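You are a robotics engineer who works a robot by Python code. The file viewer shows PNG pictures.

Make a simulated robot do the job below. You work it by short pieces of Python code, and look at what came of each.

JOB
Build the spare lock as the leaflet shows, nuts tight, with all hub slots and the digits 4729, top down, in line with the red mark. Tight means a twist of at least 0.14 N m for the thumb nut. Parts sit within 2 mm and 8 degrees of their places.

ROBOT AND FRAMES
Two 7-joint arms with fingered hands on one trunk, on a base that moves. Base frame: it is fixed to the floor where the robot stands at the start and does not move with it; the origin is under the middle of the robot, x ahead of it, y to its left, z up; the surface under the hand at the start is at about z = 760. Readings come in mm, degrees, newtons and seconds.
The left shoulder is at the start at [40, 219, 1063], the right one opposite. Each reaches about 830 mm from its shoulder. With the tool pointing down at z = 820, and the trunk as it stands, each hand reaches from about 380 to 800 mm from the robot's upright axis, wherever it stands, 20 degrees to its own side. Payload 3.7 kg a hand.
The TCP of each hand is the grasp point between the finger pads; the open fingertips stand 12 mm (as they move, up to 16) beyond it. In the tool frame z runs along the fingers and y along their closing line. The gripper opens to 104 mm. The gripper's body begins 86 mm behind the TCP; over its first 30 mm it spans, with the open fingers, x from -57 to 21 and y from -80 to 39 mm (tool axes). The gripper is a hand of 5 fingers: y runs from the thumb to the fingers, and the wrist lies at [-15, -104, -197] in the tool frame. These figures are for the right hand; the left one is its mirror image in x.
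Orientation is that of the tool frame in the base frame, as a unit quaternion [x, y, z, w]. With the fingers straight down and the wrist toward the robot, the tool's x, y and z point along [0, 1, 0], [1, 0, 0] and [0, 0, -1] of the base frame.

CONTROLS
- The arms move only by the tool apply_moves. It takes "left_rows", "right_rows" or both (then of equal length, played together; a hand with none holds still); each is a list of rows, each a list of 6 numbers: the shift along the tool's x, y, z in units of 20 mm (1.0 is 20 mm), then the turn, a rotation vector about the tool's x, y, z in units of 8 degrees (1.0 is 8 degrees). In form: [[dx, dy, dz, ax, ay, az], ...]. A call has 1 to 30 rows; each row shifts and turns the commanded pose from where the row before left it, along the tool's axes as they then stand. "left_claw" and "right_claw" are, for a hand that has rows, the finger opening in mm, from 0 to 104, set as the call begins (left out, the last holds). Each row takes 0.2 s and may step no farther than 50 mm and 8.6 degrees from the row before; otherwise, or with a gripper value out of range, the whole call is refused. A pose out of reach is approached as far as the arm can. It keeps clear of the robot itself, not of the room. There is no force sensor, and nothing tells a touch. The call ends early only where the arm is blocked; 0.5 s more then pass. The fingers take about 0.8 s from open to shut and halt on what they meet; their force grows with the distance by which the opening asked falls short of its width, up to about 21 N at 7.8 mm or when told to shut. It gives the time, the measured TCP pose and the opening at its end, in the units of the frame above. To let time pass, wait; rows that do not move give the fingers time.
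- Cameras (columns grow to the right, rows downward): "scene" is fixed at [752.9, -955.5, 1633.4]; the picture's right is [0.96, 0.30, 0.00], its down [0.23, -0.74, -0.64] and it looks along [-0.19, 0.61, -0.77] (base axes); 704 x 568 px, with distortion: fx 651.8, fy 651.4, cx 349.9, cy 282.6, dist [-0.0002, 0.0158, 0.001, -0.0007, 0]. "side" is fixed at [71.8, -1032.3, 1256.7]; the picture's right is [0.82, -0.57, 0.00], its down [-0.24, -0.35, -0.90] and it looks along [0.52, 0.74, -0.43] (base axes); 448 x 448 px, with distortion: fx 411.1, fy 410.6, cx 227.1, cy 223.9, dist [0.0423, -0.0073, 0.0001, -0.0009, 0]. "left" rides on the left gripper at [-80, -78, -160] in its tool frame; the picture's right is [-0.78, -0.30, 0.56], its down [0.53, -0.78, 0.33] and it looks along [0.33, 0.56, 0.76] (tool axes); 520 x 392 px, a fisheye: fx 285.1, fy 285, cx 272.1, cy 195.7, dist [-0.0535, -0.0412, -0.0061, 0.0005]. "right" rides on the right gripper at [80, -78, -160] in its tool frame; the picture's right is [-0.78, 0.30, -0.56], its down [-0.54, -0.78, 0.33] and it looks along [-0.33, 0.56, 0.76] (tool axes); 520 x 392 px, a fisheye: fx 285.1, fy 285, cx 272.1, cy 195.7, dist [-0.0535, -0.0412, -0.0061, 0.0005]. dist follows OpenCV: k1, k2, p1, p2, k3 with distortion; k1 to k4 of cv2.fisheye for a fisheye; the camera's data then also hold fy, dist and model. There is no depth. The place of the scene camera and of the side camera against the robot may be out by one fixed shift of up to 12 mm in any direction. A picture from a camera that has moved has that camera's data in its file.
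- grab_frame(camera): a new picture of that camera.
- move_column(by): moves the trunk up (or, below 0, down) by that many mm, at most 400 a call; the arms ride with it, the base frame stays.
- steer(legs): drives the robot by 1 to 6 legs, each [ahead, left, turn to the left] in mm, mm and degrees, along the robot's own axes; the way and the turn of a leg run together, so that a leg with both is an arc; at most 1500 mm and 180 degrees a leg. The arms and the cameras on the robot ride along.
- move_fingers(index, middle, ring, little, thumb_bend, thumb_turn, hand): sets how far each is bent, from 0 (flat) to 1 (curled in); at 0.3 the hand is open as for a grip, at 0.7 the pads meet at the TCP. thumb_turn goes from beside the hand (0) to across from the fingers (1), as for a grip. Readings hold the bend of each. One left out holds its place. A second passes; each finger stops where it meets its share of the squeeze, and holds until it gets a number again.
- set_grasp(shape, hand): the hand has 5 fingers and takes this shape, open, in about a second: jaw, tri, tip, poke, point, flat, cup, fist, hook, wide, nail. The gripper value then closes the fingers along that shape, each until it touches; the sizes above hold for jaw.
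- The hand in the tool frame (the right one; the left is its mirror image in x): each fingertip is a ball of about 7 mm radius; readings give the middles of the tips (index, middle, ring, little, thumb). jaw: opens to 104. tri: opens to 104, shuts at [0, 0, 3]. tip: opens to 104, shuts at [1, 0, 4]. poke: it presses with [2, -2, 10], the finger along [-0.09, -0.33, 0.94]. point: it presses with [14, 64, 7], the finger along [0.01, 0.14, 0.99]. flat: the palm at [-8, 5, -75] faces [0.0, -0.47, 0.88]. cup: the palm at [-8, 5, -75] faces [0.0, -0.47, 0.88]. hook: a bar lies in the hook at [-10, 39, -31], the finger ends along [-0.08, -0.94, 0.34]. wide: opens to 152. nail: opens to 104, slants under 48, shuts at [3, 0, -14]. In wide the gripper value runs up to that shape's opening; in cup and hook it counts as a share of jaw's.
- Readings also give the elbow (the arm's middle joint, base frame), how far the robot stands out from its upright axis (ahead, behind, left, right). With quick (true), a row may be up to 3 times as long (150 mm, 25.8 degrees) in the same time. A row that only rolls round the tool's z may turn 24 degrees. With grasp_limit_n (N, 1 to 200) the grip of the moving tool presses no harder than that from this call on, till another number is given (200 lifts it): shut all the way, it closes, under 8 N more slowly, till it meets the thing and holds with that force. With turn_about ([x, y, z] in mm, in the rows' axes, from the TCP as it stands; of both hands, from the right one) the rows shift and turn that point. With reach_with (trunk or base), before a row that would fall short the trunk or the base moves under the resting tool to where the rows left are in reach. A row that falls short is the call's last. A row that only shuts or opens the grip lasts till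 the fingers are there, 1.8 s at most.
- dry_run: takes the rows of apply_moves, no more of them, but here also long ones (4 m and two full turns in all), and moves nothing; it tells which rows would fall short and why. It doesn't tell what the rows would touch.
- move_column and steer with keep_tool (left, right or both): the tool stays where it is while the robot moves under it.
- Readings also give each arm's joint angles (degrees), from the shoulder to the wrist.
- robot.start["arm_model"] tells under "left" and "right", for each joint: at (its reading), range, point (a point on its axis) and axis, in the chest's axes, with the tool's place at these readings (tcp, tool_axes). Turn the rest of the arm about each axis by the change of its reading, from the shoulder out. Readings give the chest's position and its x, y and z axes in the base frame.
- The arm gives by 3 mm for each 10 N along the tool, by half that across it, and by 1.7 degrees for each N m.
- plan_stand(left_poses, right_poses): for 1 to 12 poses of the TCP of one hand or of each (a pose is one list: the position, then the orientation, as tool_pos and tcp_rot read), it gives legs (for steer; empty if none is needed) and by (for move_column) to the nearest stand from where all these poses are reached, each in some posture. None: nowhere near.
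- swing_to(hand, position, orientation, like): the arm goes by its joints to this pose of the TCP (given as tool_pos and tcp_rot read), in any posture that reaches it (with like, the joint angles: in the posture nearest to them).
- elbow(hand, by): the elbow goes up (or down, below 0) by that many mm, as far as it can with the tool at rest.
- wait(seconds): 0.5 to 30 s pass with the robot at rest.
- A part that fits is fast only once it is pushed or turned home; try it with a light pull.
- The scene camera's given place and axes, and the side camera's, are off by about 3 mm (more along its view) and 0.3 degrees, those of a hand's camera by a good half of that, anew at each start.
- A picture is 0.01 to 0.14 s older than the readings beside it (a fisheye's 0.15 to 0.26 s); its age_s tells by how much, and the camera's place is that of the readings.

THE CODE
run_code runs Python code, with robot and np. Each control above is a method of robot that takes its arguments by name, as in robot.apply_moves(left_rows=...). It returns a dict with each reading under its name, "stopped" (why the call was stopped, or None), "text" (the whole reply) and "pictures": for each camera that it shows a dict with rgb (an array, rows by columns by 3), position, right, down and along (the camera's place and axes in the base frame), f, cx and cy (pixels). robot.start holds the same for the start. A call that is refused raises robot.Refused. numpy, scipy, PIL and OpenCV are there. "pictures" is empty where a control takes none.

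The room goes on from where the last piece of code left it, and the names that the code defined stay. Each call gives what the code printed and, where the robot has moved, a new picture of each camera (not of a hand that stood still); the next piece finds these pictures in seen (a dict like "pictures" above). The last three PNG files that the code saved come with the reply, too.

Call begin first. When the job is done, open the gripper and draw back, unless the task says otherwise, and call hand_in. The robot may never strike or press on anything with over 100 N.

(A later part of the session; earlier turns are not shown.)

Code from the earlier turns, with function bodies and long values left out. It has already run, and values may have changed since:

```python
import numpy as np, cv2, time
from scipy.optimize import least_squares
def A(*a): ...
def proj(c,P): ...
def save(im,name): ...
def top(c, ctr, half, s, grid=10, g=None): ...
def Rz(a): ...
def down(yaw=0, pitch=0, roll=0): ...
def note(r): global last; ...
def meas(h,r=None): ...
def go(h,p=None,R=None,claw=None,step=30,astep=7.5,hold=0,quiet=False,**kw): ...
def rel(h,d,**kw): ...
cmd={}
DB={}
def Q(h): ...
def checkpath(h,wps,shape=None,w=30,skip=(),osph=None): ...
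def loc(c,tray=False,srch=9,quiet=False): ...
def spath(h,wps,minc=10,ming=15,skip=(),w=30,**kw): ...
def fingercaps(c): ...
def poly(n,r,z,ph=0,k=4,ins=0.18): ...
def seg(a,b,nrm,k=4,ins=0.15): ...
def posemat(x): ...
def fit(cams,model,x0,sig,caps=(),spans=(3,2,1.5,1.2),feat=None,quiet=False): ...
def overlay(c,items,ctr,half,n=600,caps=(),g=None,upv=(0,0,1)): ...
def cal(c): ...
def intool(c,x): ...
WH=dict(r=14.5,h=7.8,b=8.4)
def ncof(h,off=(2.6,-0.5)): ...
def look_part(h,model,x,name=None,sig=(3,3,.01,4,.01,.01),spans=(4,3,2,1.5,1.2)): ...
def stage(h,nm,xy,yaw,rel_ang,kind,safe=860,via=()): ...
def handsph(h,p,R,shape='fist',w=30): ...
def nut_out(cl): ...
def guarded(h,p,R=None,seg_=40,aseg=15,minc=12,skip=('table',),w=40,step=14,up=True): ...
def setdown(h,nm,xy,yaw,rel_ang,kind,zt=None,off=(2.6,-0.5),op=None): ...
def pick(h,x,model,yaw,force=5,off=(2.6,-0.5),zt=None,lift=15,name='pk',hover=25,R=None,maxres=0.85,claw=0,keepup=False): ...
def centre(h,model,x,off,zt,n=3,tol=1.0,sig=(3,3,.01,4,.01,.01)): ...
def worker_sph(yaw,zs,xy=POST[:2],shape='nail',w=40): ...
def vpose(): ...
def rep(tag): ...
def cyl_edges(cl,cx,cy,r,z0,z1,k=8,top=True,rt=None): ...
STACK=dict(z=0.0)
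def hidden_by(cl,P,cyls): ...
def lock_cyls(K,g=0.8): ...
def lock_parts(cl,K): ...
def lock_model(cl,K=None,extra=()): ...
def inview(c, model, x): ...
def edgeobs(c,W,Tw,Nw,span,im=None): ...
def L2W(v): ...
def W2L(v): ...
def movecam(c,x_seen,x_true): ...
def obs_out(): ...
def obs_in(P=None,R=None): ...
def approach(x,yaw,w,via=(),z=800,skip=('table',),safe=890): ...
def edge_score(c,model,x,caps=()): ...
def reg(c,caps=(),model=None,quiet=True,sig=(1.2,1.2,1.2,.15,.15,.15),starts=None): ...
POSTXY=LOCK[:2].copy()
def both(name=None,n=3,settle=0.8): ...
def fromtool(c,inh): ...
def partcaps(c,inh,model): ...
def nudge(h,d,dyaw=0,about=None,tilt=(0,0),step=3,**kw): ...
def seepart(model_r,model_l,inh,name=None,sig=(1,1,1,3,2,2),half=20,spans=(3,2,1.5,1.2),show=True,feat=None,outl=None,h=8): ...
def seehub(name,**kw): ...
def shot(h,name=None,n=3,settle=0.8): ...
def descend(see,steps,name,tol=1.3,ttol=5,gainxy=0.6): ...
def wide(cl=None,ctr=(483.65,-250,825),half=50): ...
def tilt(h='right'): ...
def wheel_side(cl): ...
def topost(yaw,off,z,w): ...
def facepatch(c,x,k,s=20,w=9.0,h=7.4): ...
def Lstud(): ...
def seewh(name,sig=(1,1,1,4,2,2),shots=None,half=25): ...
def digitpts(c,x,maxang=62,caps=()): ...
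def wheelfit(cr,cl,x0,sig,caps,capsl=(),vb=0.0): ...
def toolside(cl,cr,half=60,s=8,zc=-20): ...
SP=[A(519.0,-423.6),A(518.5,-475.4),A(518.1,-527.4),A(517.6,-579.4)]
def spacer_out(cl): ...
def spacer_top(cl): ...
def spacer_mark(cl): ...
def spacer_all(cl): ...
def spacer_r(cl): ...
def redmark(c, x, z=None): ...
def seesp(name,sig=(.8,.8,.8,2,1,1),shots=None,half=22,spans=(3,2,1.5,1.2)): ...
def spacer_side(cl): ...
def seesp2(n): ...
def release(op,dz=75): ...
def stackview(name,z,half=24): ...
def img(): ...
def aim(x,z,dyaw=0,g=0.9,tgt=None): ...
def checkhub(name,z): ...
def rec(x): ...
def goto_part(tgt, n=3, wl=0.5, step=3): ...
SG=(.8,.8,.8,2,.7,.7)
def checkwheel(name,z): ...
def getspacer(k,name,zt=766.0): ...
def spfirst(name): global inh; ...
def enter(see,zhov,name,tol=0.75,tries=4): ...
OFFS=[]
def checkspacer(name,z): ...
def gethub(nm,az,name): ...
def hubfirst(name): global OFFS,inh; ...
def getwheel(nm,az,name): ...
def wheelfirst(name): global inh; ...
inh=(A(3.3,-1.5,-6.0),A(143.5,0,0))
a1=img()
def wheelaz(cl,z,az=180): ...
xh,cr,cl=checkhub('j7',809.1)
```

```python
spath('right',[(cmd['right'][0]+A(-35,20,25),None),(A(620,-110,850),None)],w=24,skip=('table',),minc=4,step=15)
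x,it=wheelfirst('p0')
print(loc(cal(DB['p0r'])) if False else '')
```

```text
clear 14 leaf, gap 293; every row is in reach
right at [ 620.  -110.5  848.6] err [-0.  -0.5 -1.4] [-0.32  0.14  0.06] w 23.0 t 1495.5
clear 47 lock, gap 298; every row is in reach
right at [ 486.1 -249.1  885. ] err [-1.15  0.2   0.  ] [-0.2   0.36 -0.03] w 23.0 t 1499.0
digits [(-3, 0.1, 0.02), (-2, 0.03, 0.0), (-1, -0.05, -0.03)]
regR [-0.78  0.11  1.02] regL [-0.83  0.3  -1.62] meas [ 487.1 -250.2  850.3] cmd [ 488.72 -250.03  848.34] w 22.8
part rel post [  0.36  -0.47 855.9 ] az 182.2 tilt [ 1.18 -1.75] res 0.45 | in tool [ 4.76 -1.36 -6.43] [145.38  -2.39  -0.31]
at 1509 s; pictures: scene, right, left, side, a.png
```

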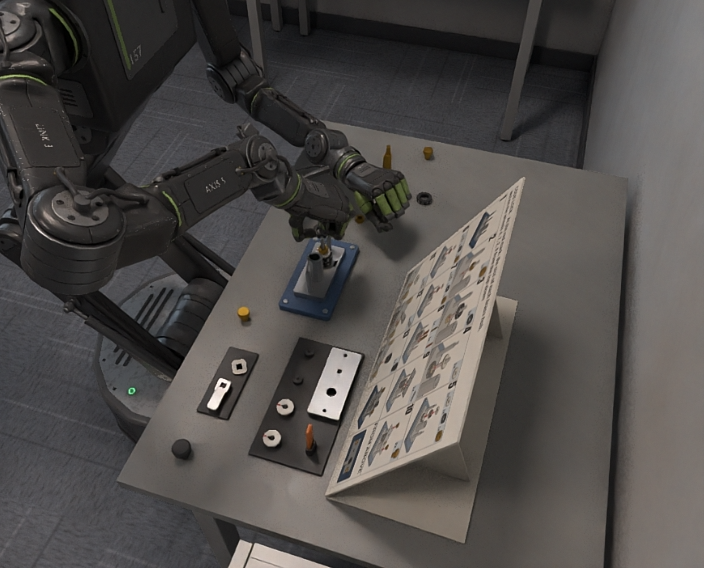

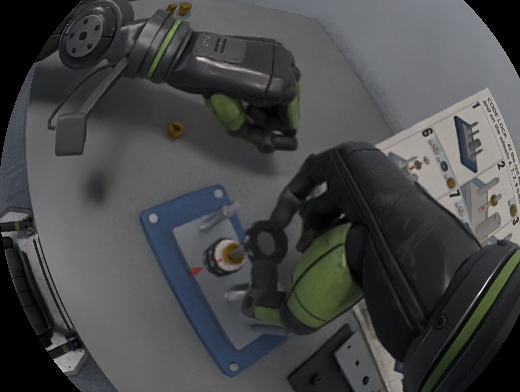

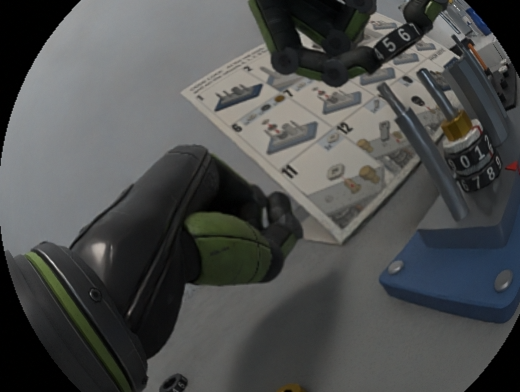

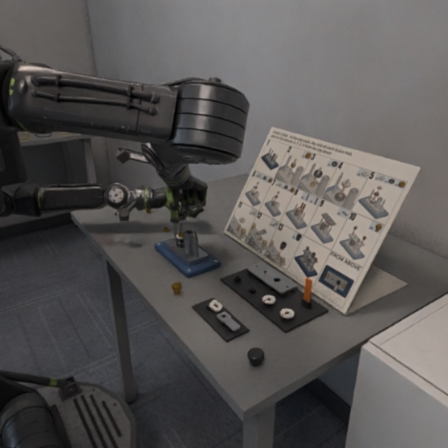

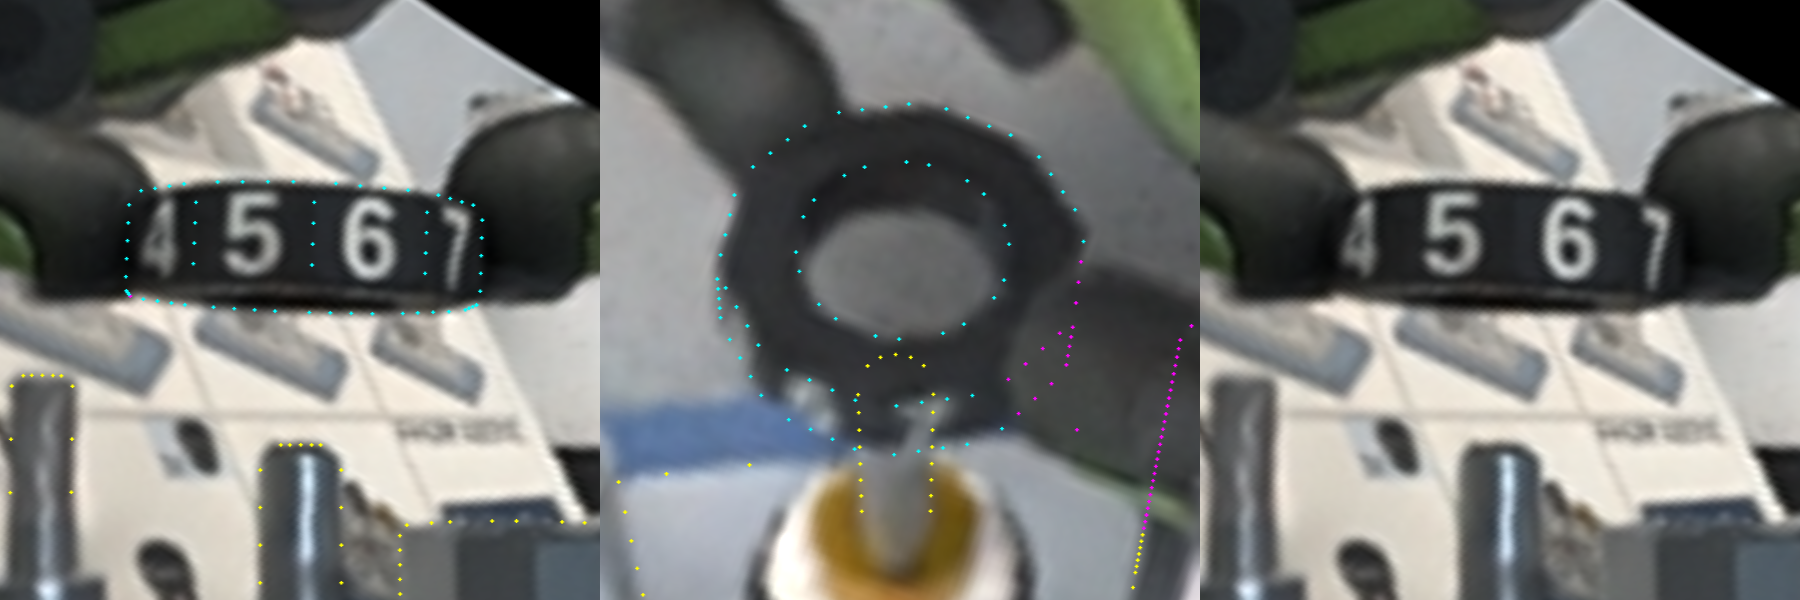

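```python
def wheeldown(name,zseat,it,x,azt=180.2):
    global inh,OFFS
    inh=(0.5*(it[0]+inh[0]),it[1]); T=0.5*(xh[:2]+POSTXY); ztop=zseat+8.6; ims=[]
    nudge('right',[*(0.7*(T-x[:2])),max(ztop+9,835)-x[2]],azt-x[3],about=inh[0],tilt=tuple(-0.8*x[4:]),step=4); OFFS=[]
    x,it=seewh(name+'1',sig=SG); rec(x); inh=(0.5*(it[0]+inh[0]),0.5*(it[1]+inh[1]))
    goto_part([*T,ztop+5],step=4); x,it=seewh(name+'2',sig=SG); rec(x); inh=(0.5*(it[0]+inh[0]),0.5*(it[1]+inh[1]))
    for k in range(4):
        goto_part([*T,ztop+(1.5,2.2,1.5,2.2)[k]],wl=0.55,step=2); x,it=seewh(name+'3%d'%k,sig=SG); rec(x)
        if np.linalg.norm(x[:2]-T)<0.8: break
    else: return x,it,False
    ims.append(img())
    goto_part([*T,ztop-3.5],wl=0.4,step=1.5); x,it=seewh(name+'5',sig=(.8,.8,.8,2,2,2)); ims.append(img()); save(np.vstack(ims),'a.png')
    return x,it,(x[2]<ztop-2 and abs(it[0][2]-inh[0][2])<1.2)
x,it,ok=wheeldown('p',809.1,it,x); print(ok)
```

```text
digits [(-3, 0.15, 0.08), (-2, 0.05, 0.0), (-1, -0.1, -0.1), (0, 0.1, 0.02)]
regR [-0.14 -0.62 -1.19] regL [-1.55  1.04 -1.13] meas [ 487.2 -251.4  827.9] cmd [ 488.44 -249.97  827.4 ] w 22.8
part rel post [  1.4    0.49 833.68] az 180.2 tilt [0.48 0.12] res 0.51 | in tool [ 3.71 -0.52 -4.42] [145.41  -2.36   0.19]
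digits [(-3, -0.1, 0.05), (-2, 0.12, -0.08), (-1, -0.08, -0.1), (0, -0.1, 0.1)]
regR [-0.1  -0.07  0.22] regL [-1.38  0.83 -1.31] meas [ 486.5 -249.7  817.7] cmd [ 487.34 -250.51  816.42] w 22.7
part rel post [ -0.8    0.79 823.97] az 178.5 tilt [ 0.73 -0.07] res 0.64 | in tool [ 4.61 -1.29 -6.44] [143.82  -2.44   0.43]
digits [(-3, -0.05, 0.02), (-2, 0.1, -0.08), (-1, -0.05, -0.05), (0, -0.05, 0.05)]
regR [ 0.23 -0.35 -0.25] regL [-1.31  0.82 -1.33] meas [ 487.2 -250.   813.6] cmd [ 488.2  -251.16  811.93] w 22.7
part rel post [  0.62   0.36 819.24] az 179.1 tilt [0.47 0.14] res 0.54 | in tool [ 4.18 -1.04 -5.58] [144.27  -2.24   0.28]
digits [(-3, 0.0, 0.05), (-2, 0.05, -0.05), (-1, -0.08, -0.08), (0, 0.2, 0.0)]
regR [-0.46 -0.07 -1.11] regL [-1.1   0.72 -1.33] meas [ 486.6 -250.4  807.3] cmd [ 487.89 -251.32  807.05] w 22.7
part rel post [  0.22  -0.44 813.93] az 179.7 tilt [ 0.76 -0.45] res 0.56 | in tool [ 4.03 -0.98 -5.14] [144.93  -2.8    0.16]
True
at 1519 s; pictures: scene, right, side, a.png
```

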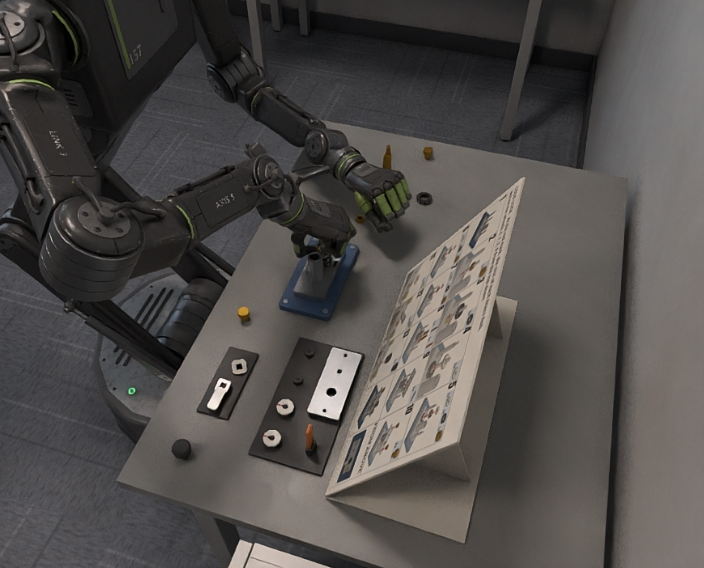

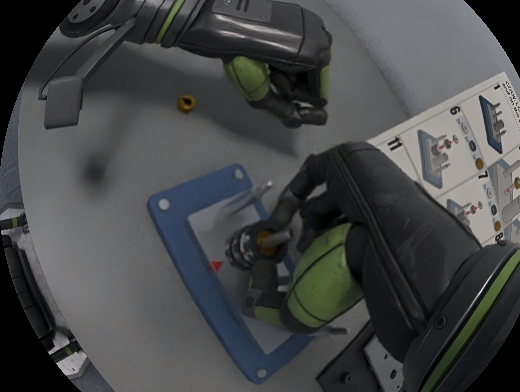

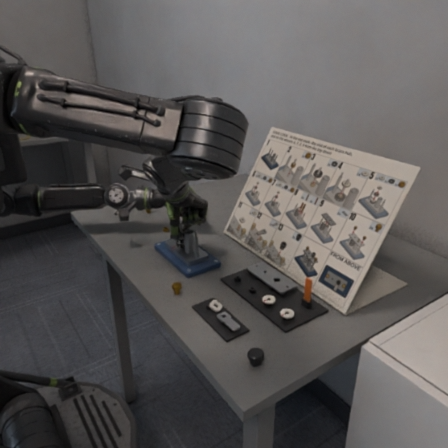

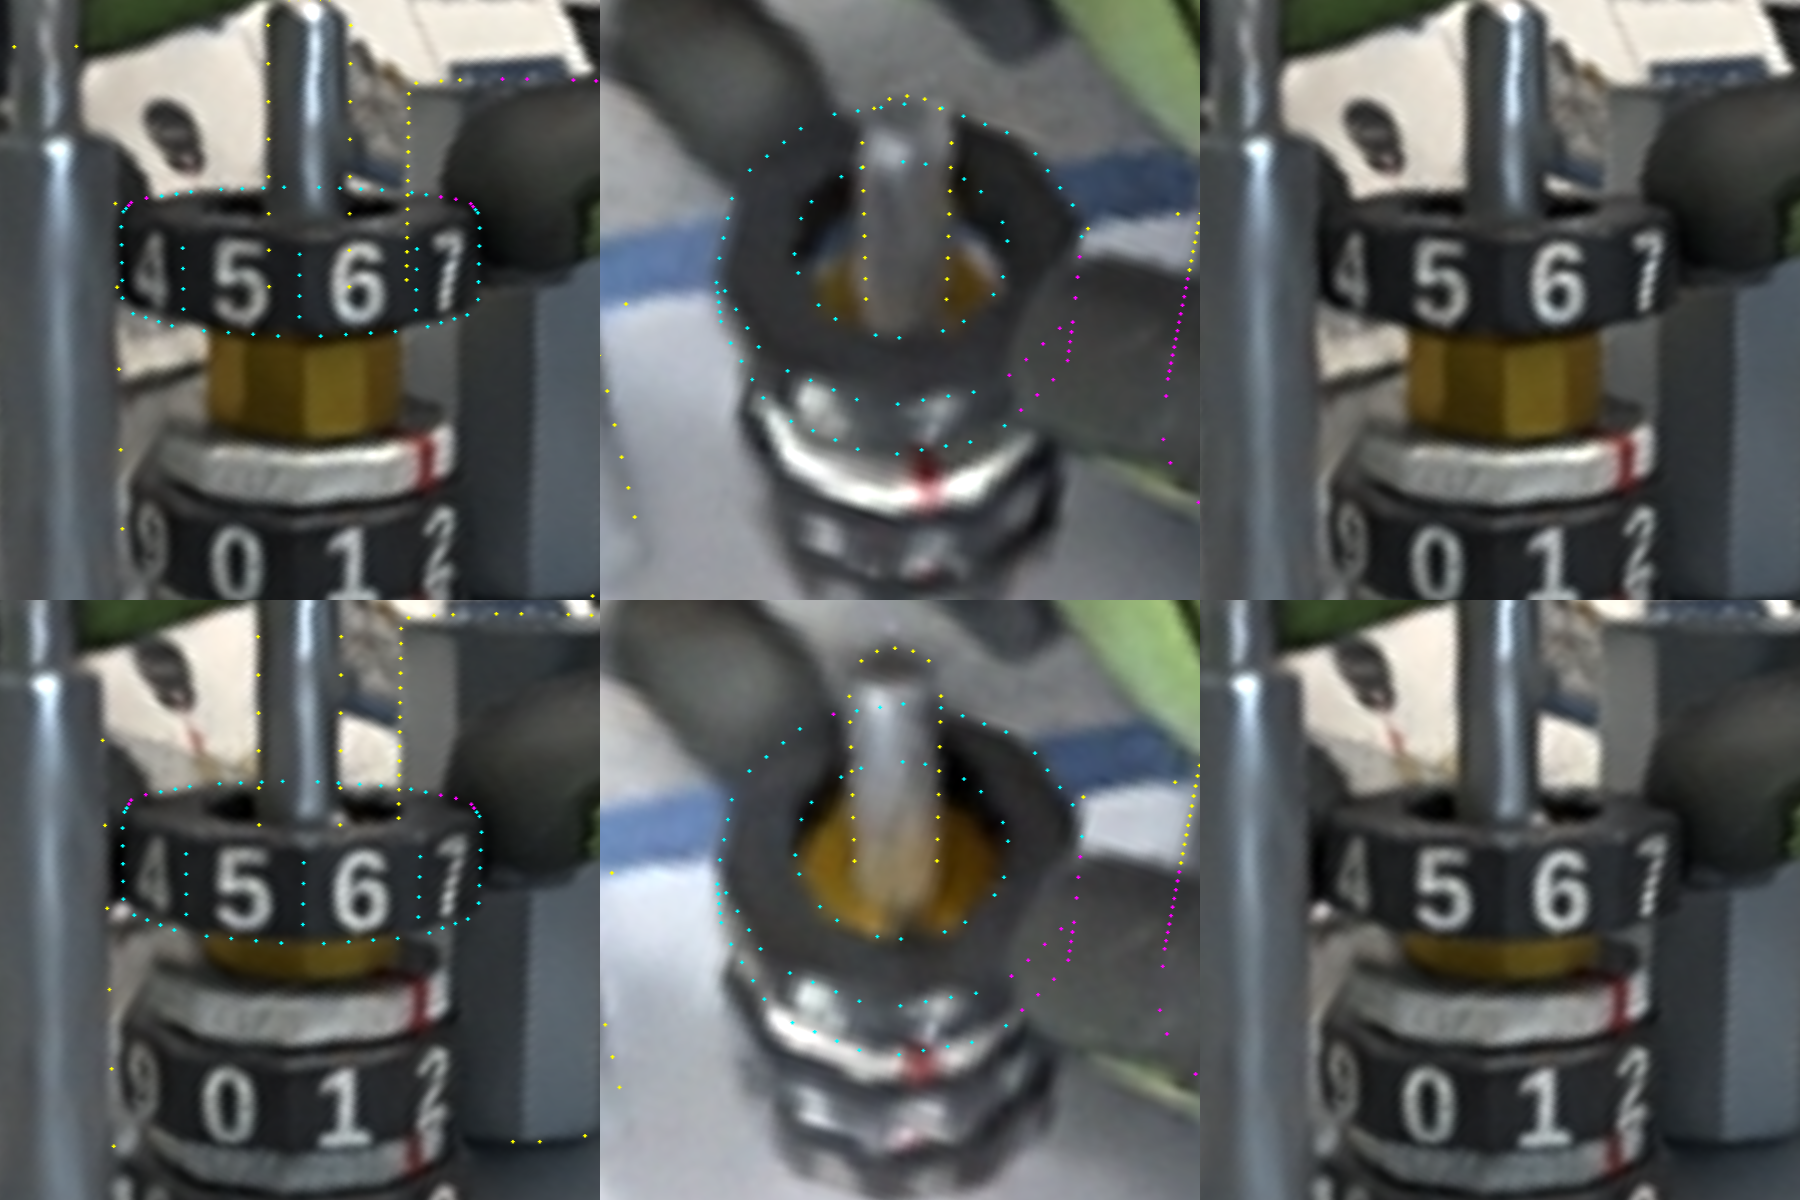

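```python
nudge('right',[0,0.2,809.7-x[2]],0,about=inh[0],step=1.6)
x,it=seewh('p6',sig=(.8,.8,.8,2,2,2)); a1=img()
if x[2]<811.3:
    release(33,50); xs=checkwheel('j8',809.2); save(np.vstack([a1,img()]),'a.png')
    c=cal(DB['sB4']); c2=cal(DB['sB0'])
    save(np.hstack([overlay(c2,[],A(*SP[0],772),14,600,g=3.0),overlay(c,[],A(568,-573,800),45,600),overlay(cal(DB['sA4']),[],A(568,-573,800),45,600)]),'b.png')
```

```text
digits [(-3, 0.1, 0.02), (-2, 0.05, 0.05), (-1, -0.1, -0.03), (0, -0.05, 0.02)]
regR [-0.41 -0.62 -1.15] regL [-1.09  0.73 -1.38] meas [ 486.8 -250.5  802.6] cmd [ 487.89 -251.12  802.82] w 22.7
part rel post [  0.42   0.63 810.09] az 177.0 tilt [ 0.43 -1.06] res 0.51 | in tool [ 4.37 -0.96 -5.62] [142.18  -3.17  -0.46]
wheel at [ -0.11   0.15 785.45] az 179.5 from 4 digits
wheel at [ -0.21   0.75 797.4 ] az 176.1 from 2 digits
wheel at [  0.22   0.38 809.57] az 177.2 from 4 digits
at 1527 s; pictures: scene, right, side, a.png, b.png
```

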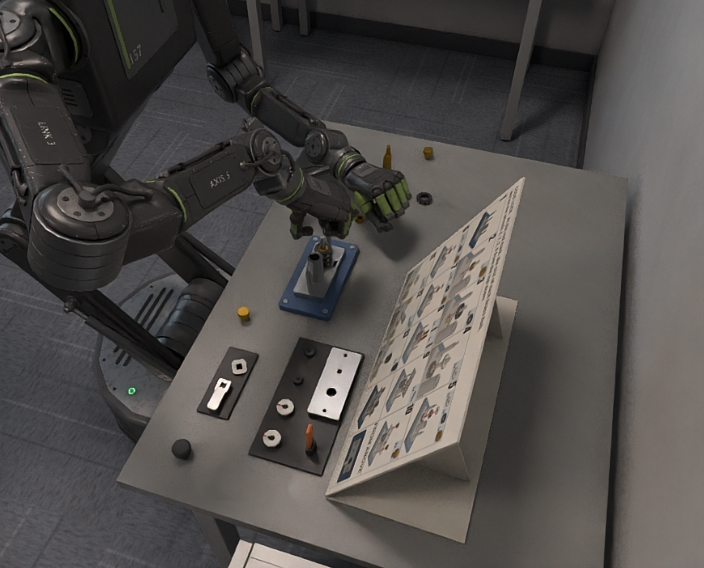

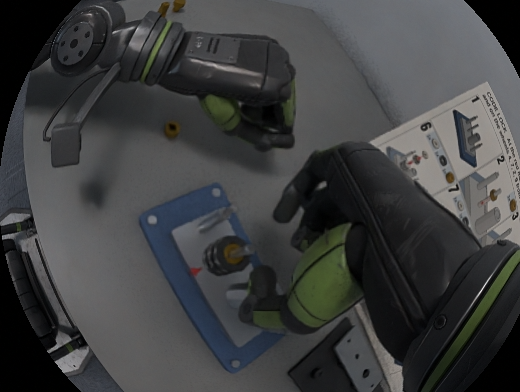

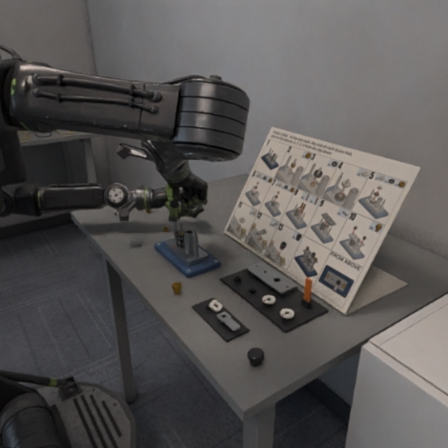

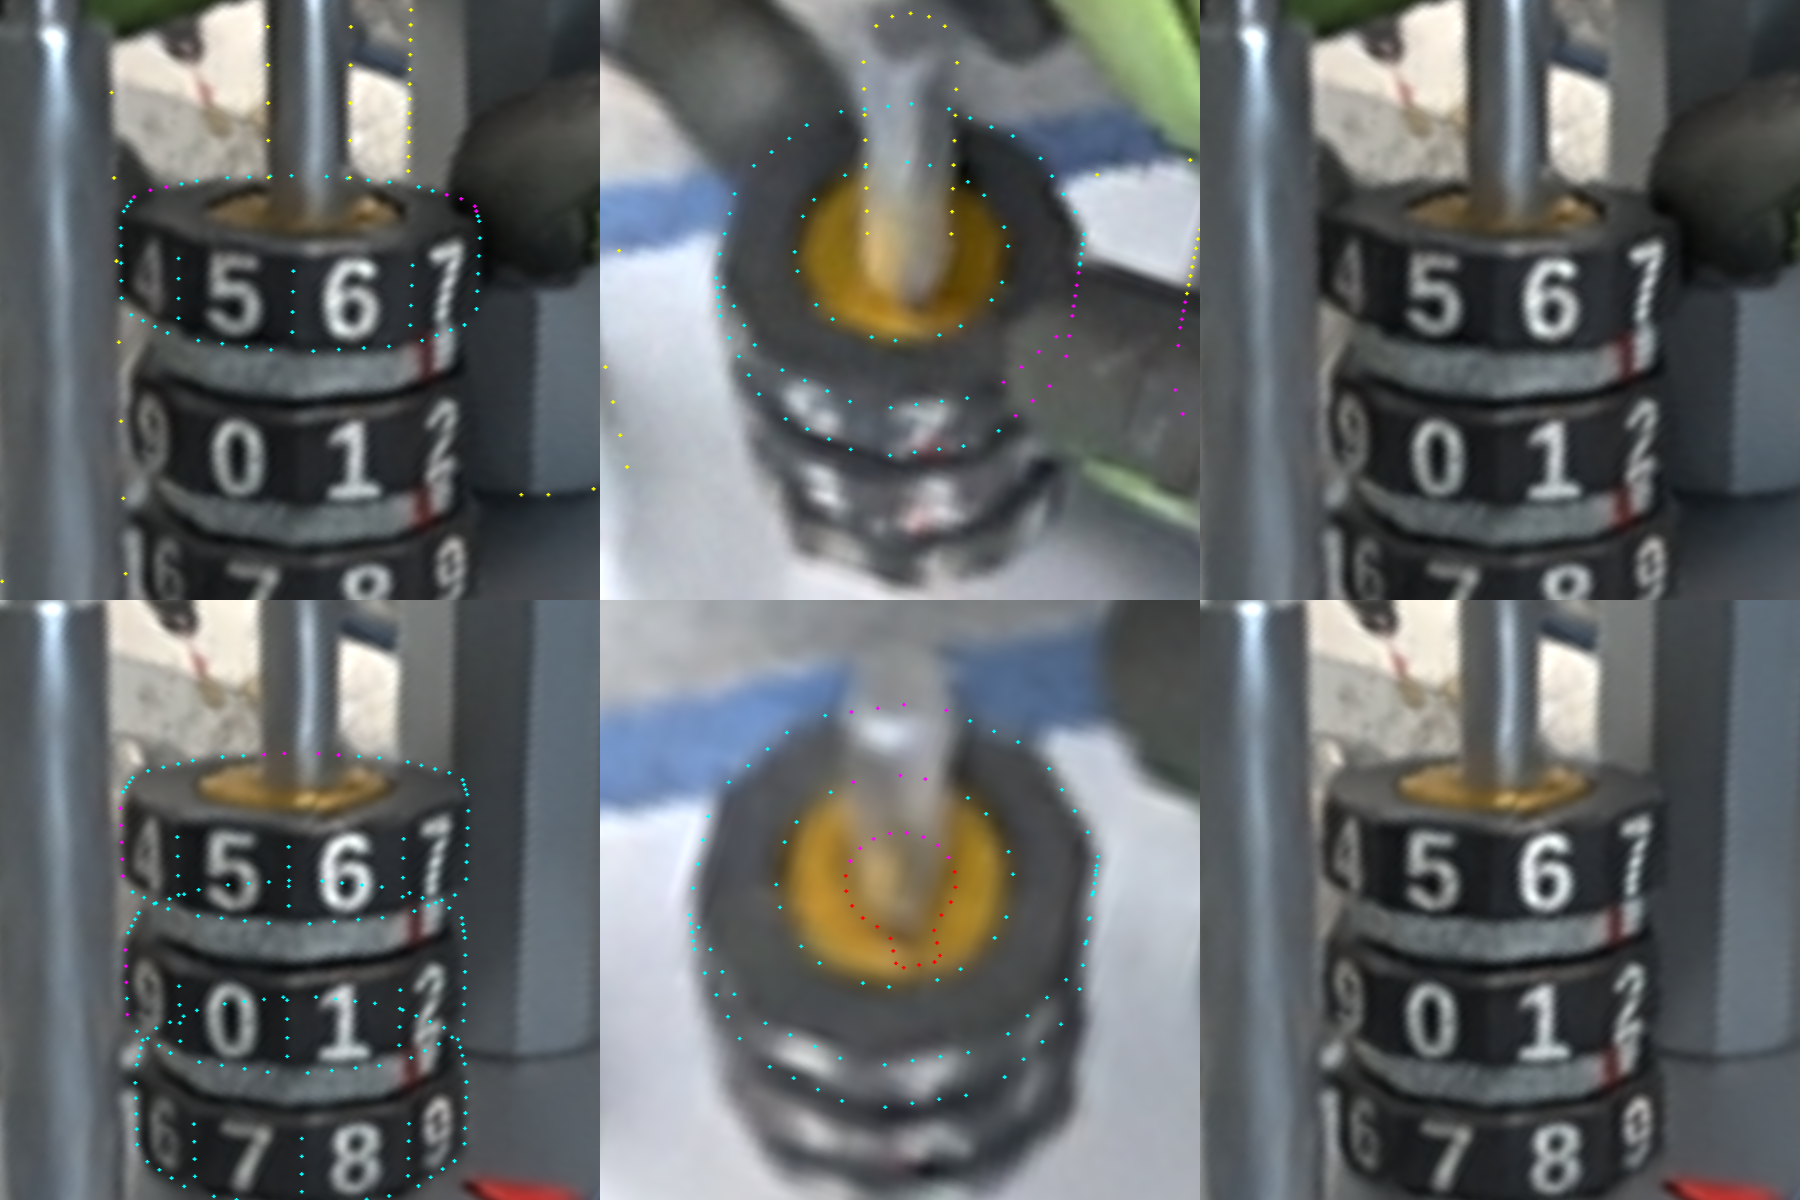

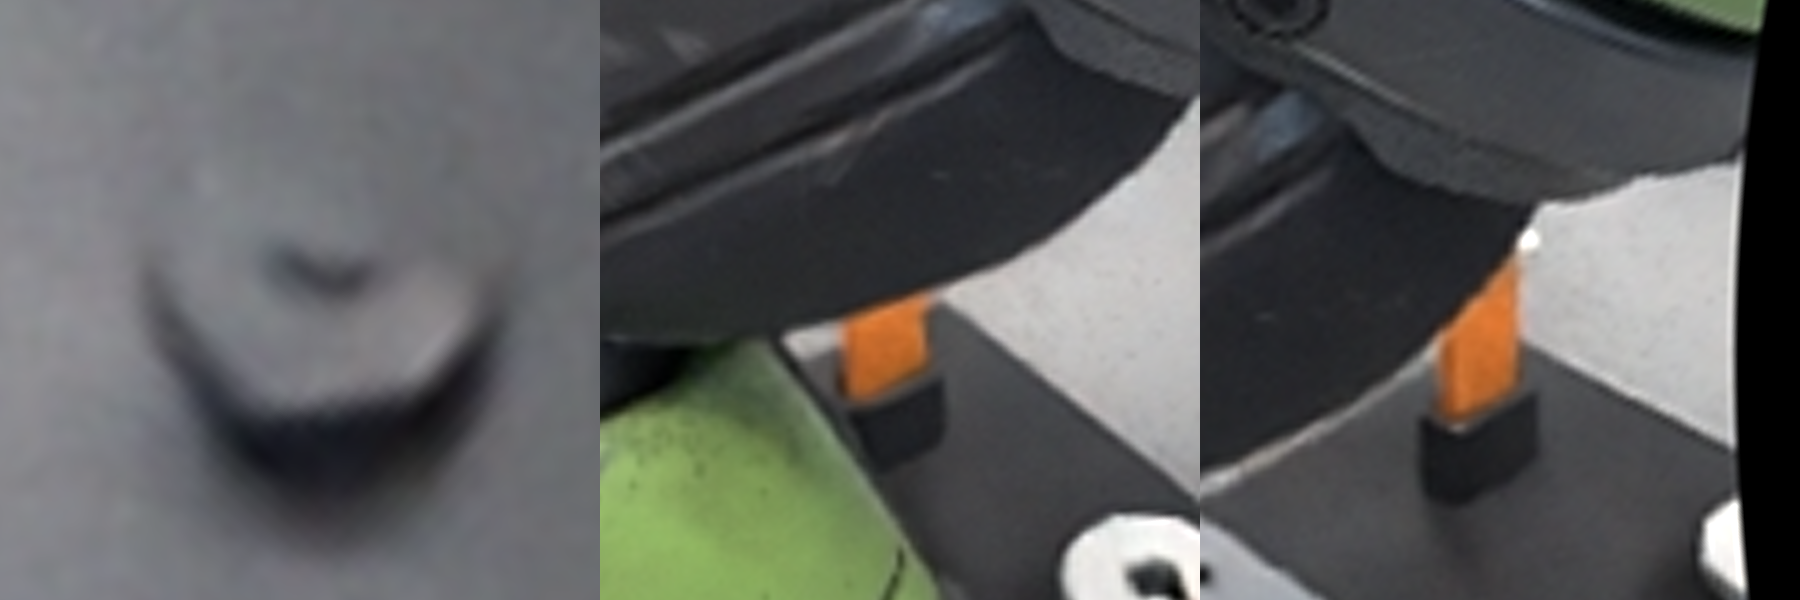

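```python
STACK['z']=32.0
R=down(-72); p=A(*SP[2],800)-R@A(2.8,-1.0,0)
go('right',claw=34,hold=1,quiet=True)
wps=[(A(*cmd['right'][0][:2],890),None),(A(500,-420,890),down(0)),(A(*p[:2],885),R),(p,R)]
print(checkpath('right',wps+[(p-A(0,0,34),R)],w=34,skip=('table','tray')))
spath('right',wps,step=20,w=34,skip=('table',))
print(Q('right'))
c,x=look_part('right',spacer_out,A(*SP[2],774,180,0,0),'sC0')
save(np.hstack([overlay(c,[(spacer_out,x)],x[:3],22,600,fingercaps(c)),overlay(c,[],x[:3],70,600)]),'a.png')
```

```text
clear 13 spring, gap 51; every row is in reach
clear 13 spring, gap 51; every row is in reach
right at [ 515.7 -528.6  801. ] err [-0.05  0.62  1.  ] [-0.17  0.32 -0.17] w 34.3 t 1533.1
[  77.1   58.5 -108.2  107.2   44.4  -88.7  132.4]
fit [ 518.93 -528.44  774.    179.8     0.     -0.  ] sd [0.09 0.09 0.01 1.68 0.01 0.01] res 0.43 n [44]
at 1534 s; pictures: scene, right, side, a.png
```

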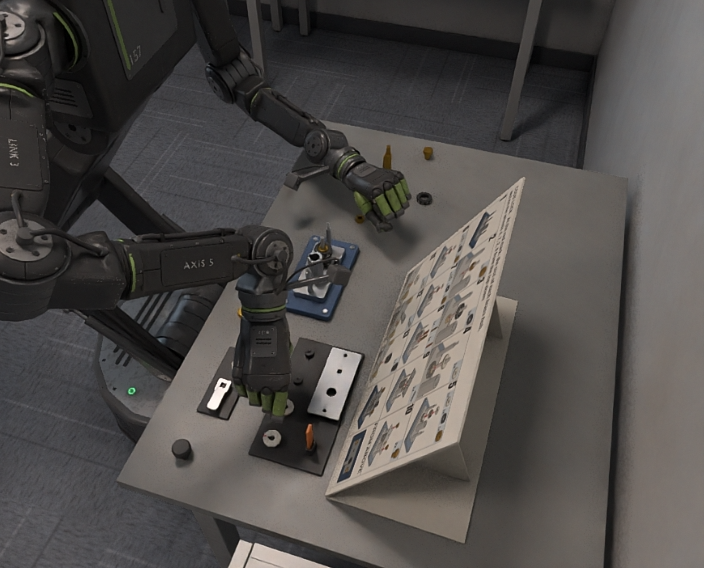

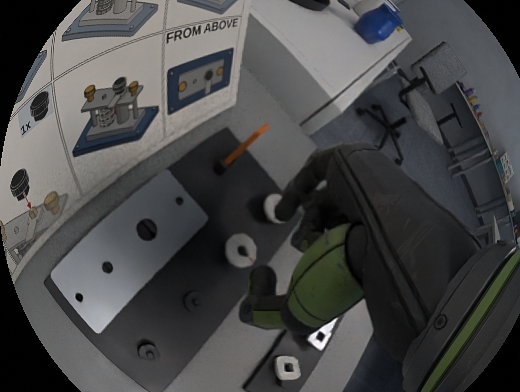

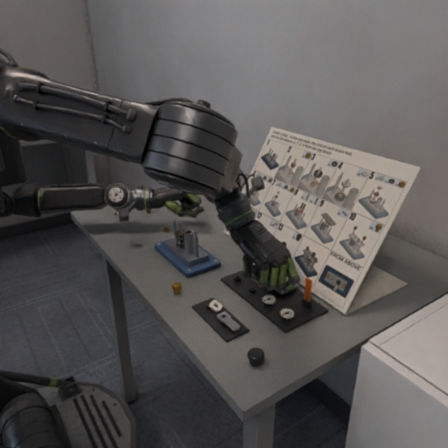

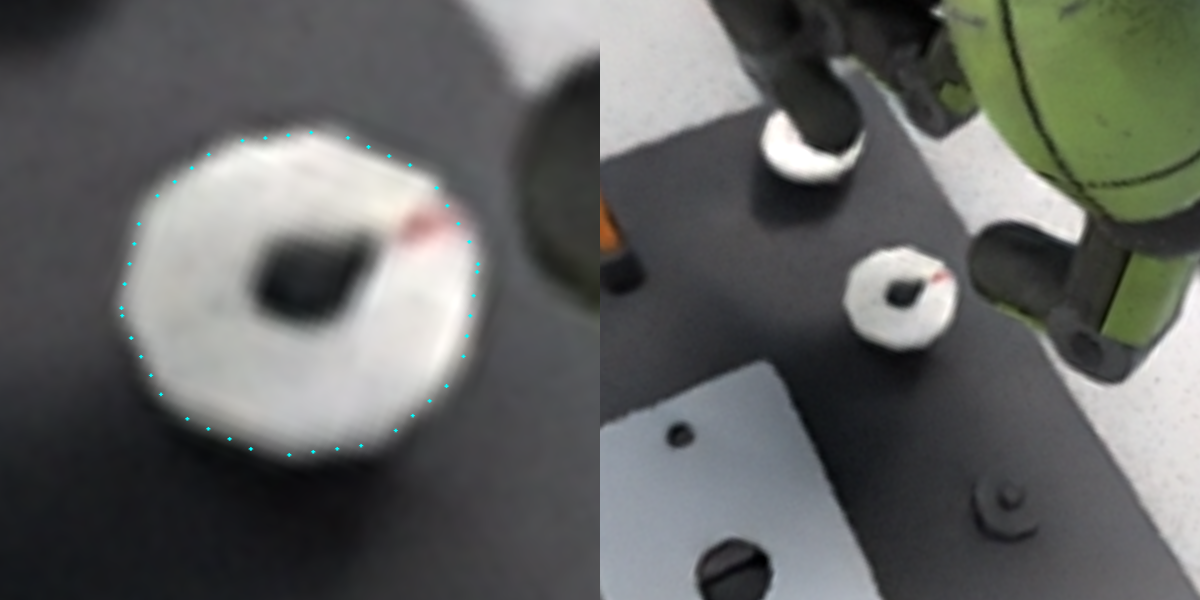

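```python
save(np.hstack([top(c,A(519,-476,774),14,22,grid=2,g=2.5),top(c,A(519,-528,777.1),14,22,grid=2),top(c,A(519,-424,774),14,22,grid=2,g=2.5)]),'c.png')
x3=x.copy()
x=pick('right',x,spacer_out,-72.0,name='sC',zt=766.6,off=(2.8,-1.0),hover=20,lift=10,maxres=0.95)
```

```text
fit [ 518.22 -526.8   774.    178.08    0.     -0.  ] sd [0.1  0.12 0.01 1.99 0.01 0.01] res 0.42 n [34]
fit [ 519.36 -528.93  774.    176.57    0.     -0.  ] sd [0.1  0.1  0.01 1.87 0.01 0.01] res 0.40 n [34]
fit [ 517.12 -527.6   774.    176.97    0.     -0.  ] sd [0.1  0.12 0.01 1.9  0.01 0.01] res 0.49 n [37]
fit [ 518.68 -526.42  774.    178.39    0.     -0.  ] sd [0.09 0.11 0.01 1.88 0.01 0.01] res 0.39 n [37]
last miss (tool) [-0.55  0.02  0.  ] yaw -72.0 part 178.39121229608023
right at [ 515.8 -527.8  767.1] err [-1.43  2.04  1.45] [-0.17  0.32 -0.17] w 18.7 t 1542.9
width 18.3 [  3.   17.  -12.2   2.5 -18.4 -14.7]
at 1546 s; pictures: scene, right, side, c.png, a.png
```

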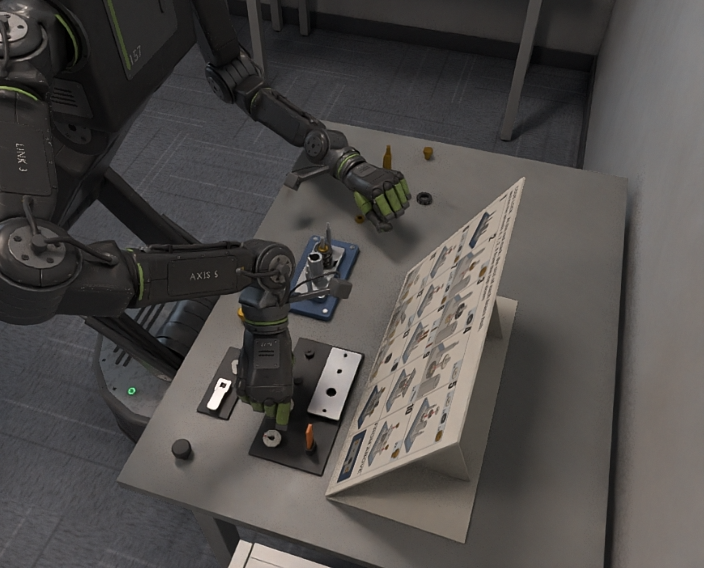

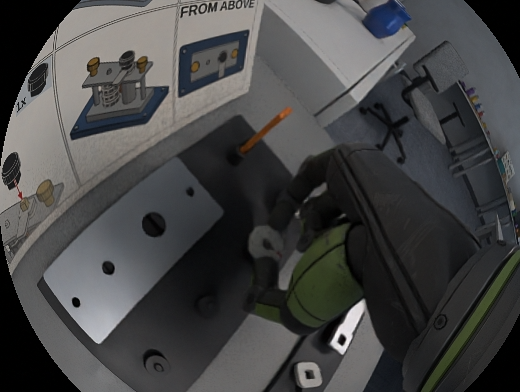

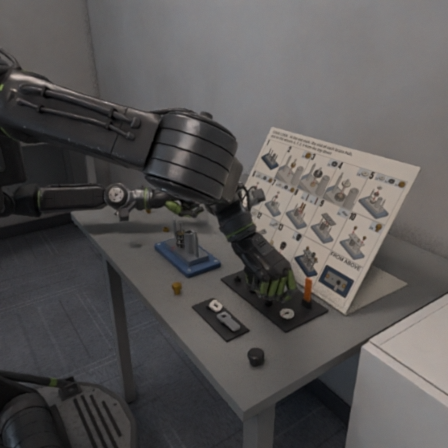

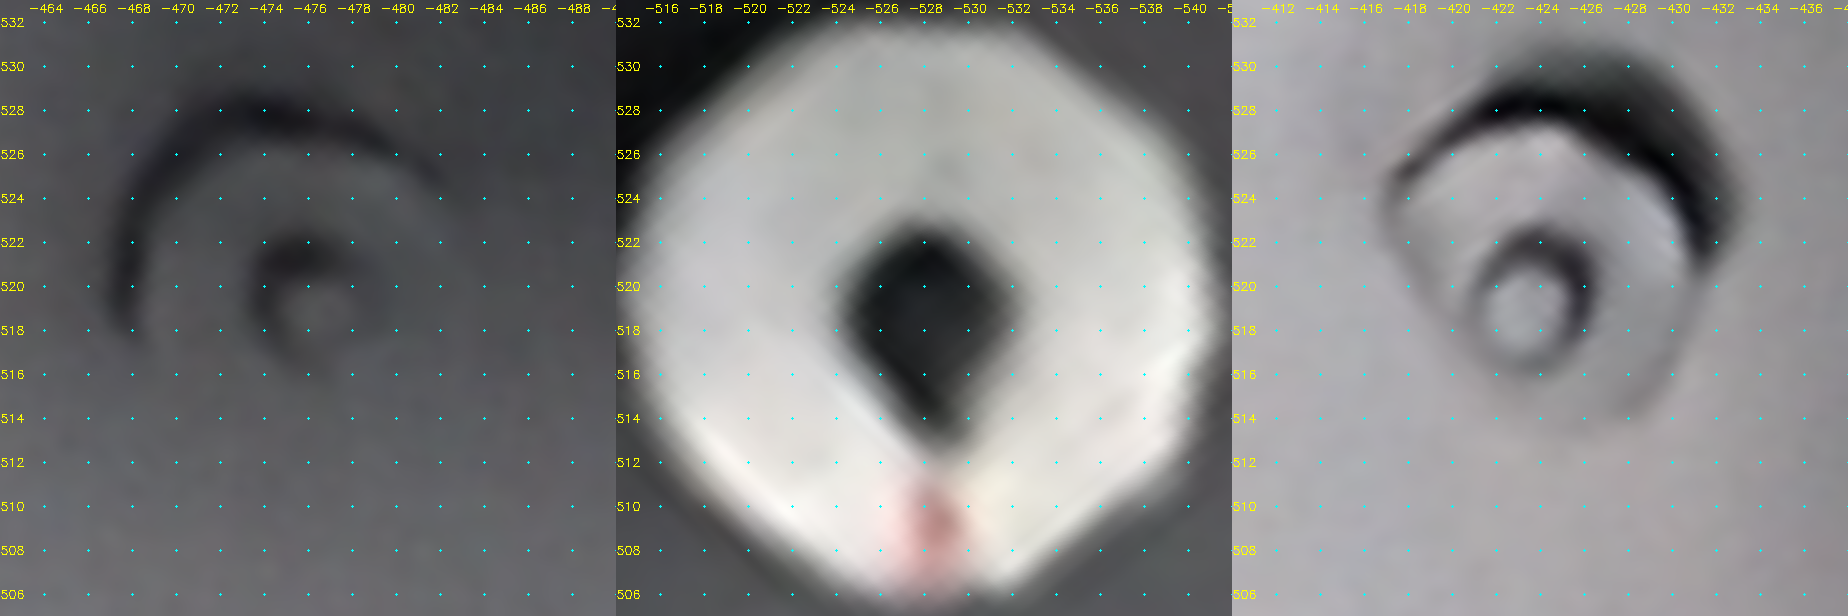

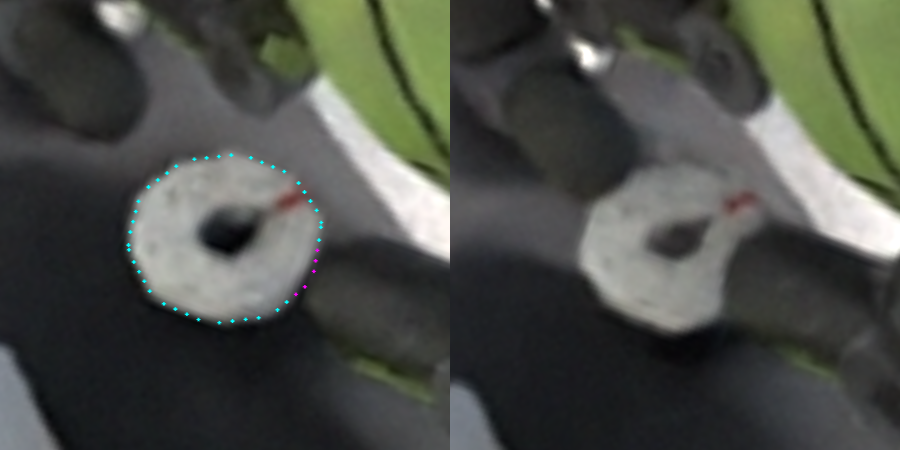

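```python
c0=cal(DB['sC0'])
im=top(c0,A(575.5,-466,778.4),70,9,grid=5)
save(im,'a.png')
```

```text
at 1546 s; pictures: a.png
```

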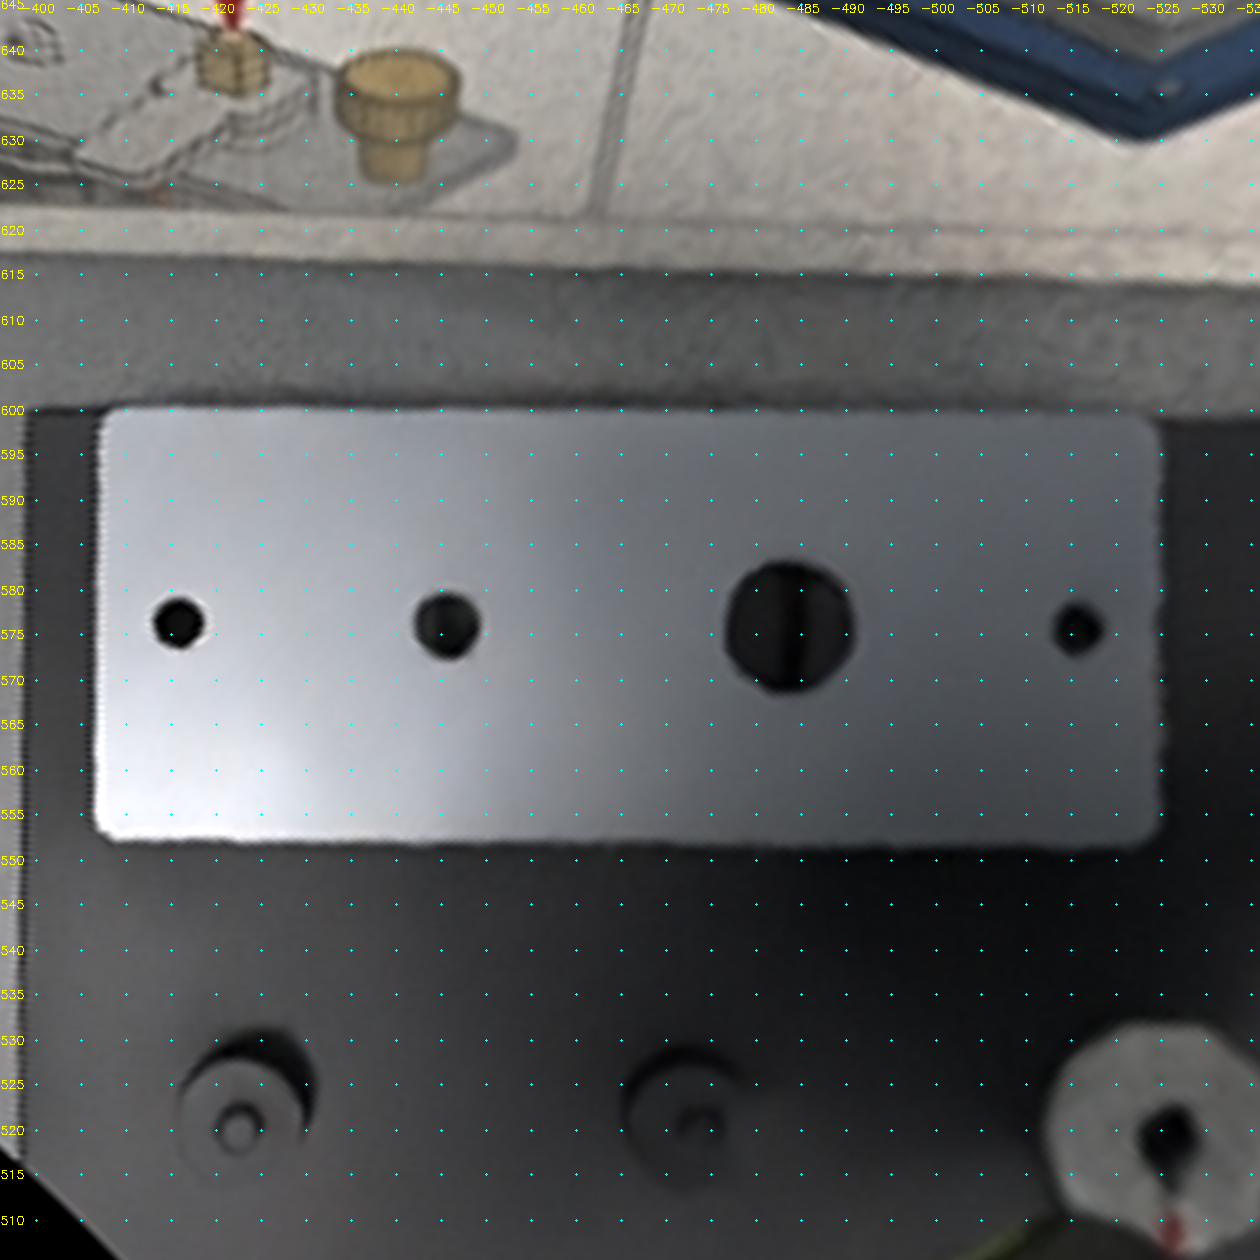

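```python
CV={'t':4.0,'w':24.0,'y0':-79.2,'y1':39.2,'holes':[(30,2.85),(0,3.7),(-38,7.3),(-70,2.85)]}
def cover_holes(cl,z=None):
    z=CV['t'] if z is None else z; out=[]
    for y,r in CV['holes']:
        P,N,T=poly(12 if r<5 else 20,r,z,k=1); out.append((P+A(0,y,0),T,-N))
    return out
def cover_top(cl):
    w,t,y0,y1=CV['w'],CV['t'],CV['y0'],CV['y1']; out=cover_holes(cl)
    for a,b,n,k in (([w,y0],[w,y1],[1,0,0],14),([-w,y0],[-w,y1],[-1,0,0],14),([-w,y0],[w,y0],[0,-1,0],6),([-w,y1],[w,y1],[0,1,0],6)):
        out.append(seg([*a,t],[*b,t],n,k,0.1))
    return out
xc0=fit([c0],cover_top,A(576,-445.8,774.4,-0.45,0,0),(1,1,.01,1,.01,.01))
xs0=fit([c0],spacer_out,A(518.2,-526.8,774,179,0,0),(1,1,.01,3,.01,.01),caps=fingercaps(c0))
PED2=Rz(-xc0[3])@(xs0[:3]-xc0[:3])+A(0,52.1,0); print(PED2)
def seeped(name,ped):
    c=cal(shot('right',name,n=4)); caps=fingercaps(c)
    xc=fit([c],inview(c,cover_top,xc0),xc0,(2,2,.01,.5,.01,.01),caps=caps,spans=(4,2.5,1.5),quiet=True); r1=fit.res
    x=fit([c],spacer_r,fromtool(c,inh),(1.5,1.5,.01,3,.01,.01),caps=caps,quiet=True); e=xc[:3]+Rz(xc[3])@ped-x[:3]
    print('peg - spacer',e,'res %.2f %.2f'%(r1,fit.res),'intool',intool(c,x)[0],'meas z',meas('right')[0][2])
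    save(overlay(c,[(spacer_r,x),(cover_top,xc)],x[:3]+A(20,0,0),50,800,caps),'a.png'); return e
inh=(A(2.8,-1.3,-6.5),A(252,0,0))
rel('right',[0.5,52.2,0],step=10,quiet=True); rel('right',[0,0,-3],step=3,quiet=True)
e=seeped('sC5',PED2)
```

```text
fit [ 576.05 -445.74  774.4    -0.4     0.      0.  ] sd [0.05 0.07 0.01 0.11 0.01 0.01] res 0.29 n [94]
fit [ 518.22 -526.79  774.    178.05    0.     -0.  ] sd [0.1  0.12 0.01 1.83 0.01 0.01] res 0.44 n [34]
[-57.26 -29.36  -0.4 ]
peg - spacer [-1.81 -0.62 -6.63] res 0.54 0.43 intool [ 2.87 -1.27 -6.5 ] meas z 773.8
at 1549 s; pictures: scene, right, side, a.png
```

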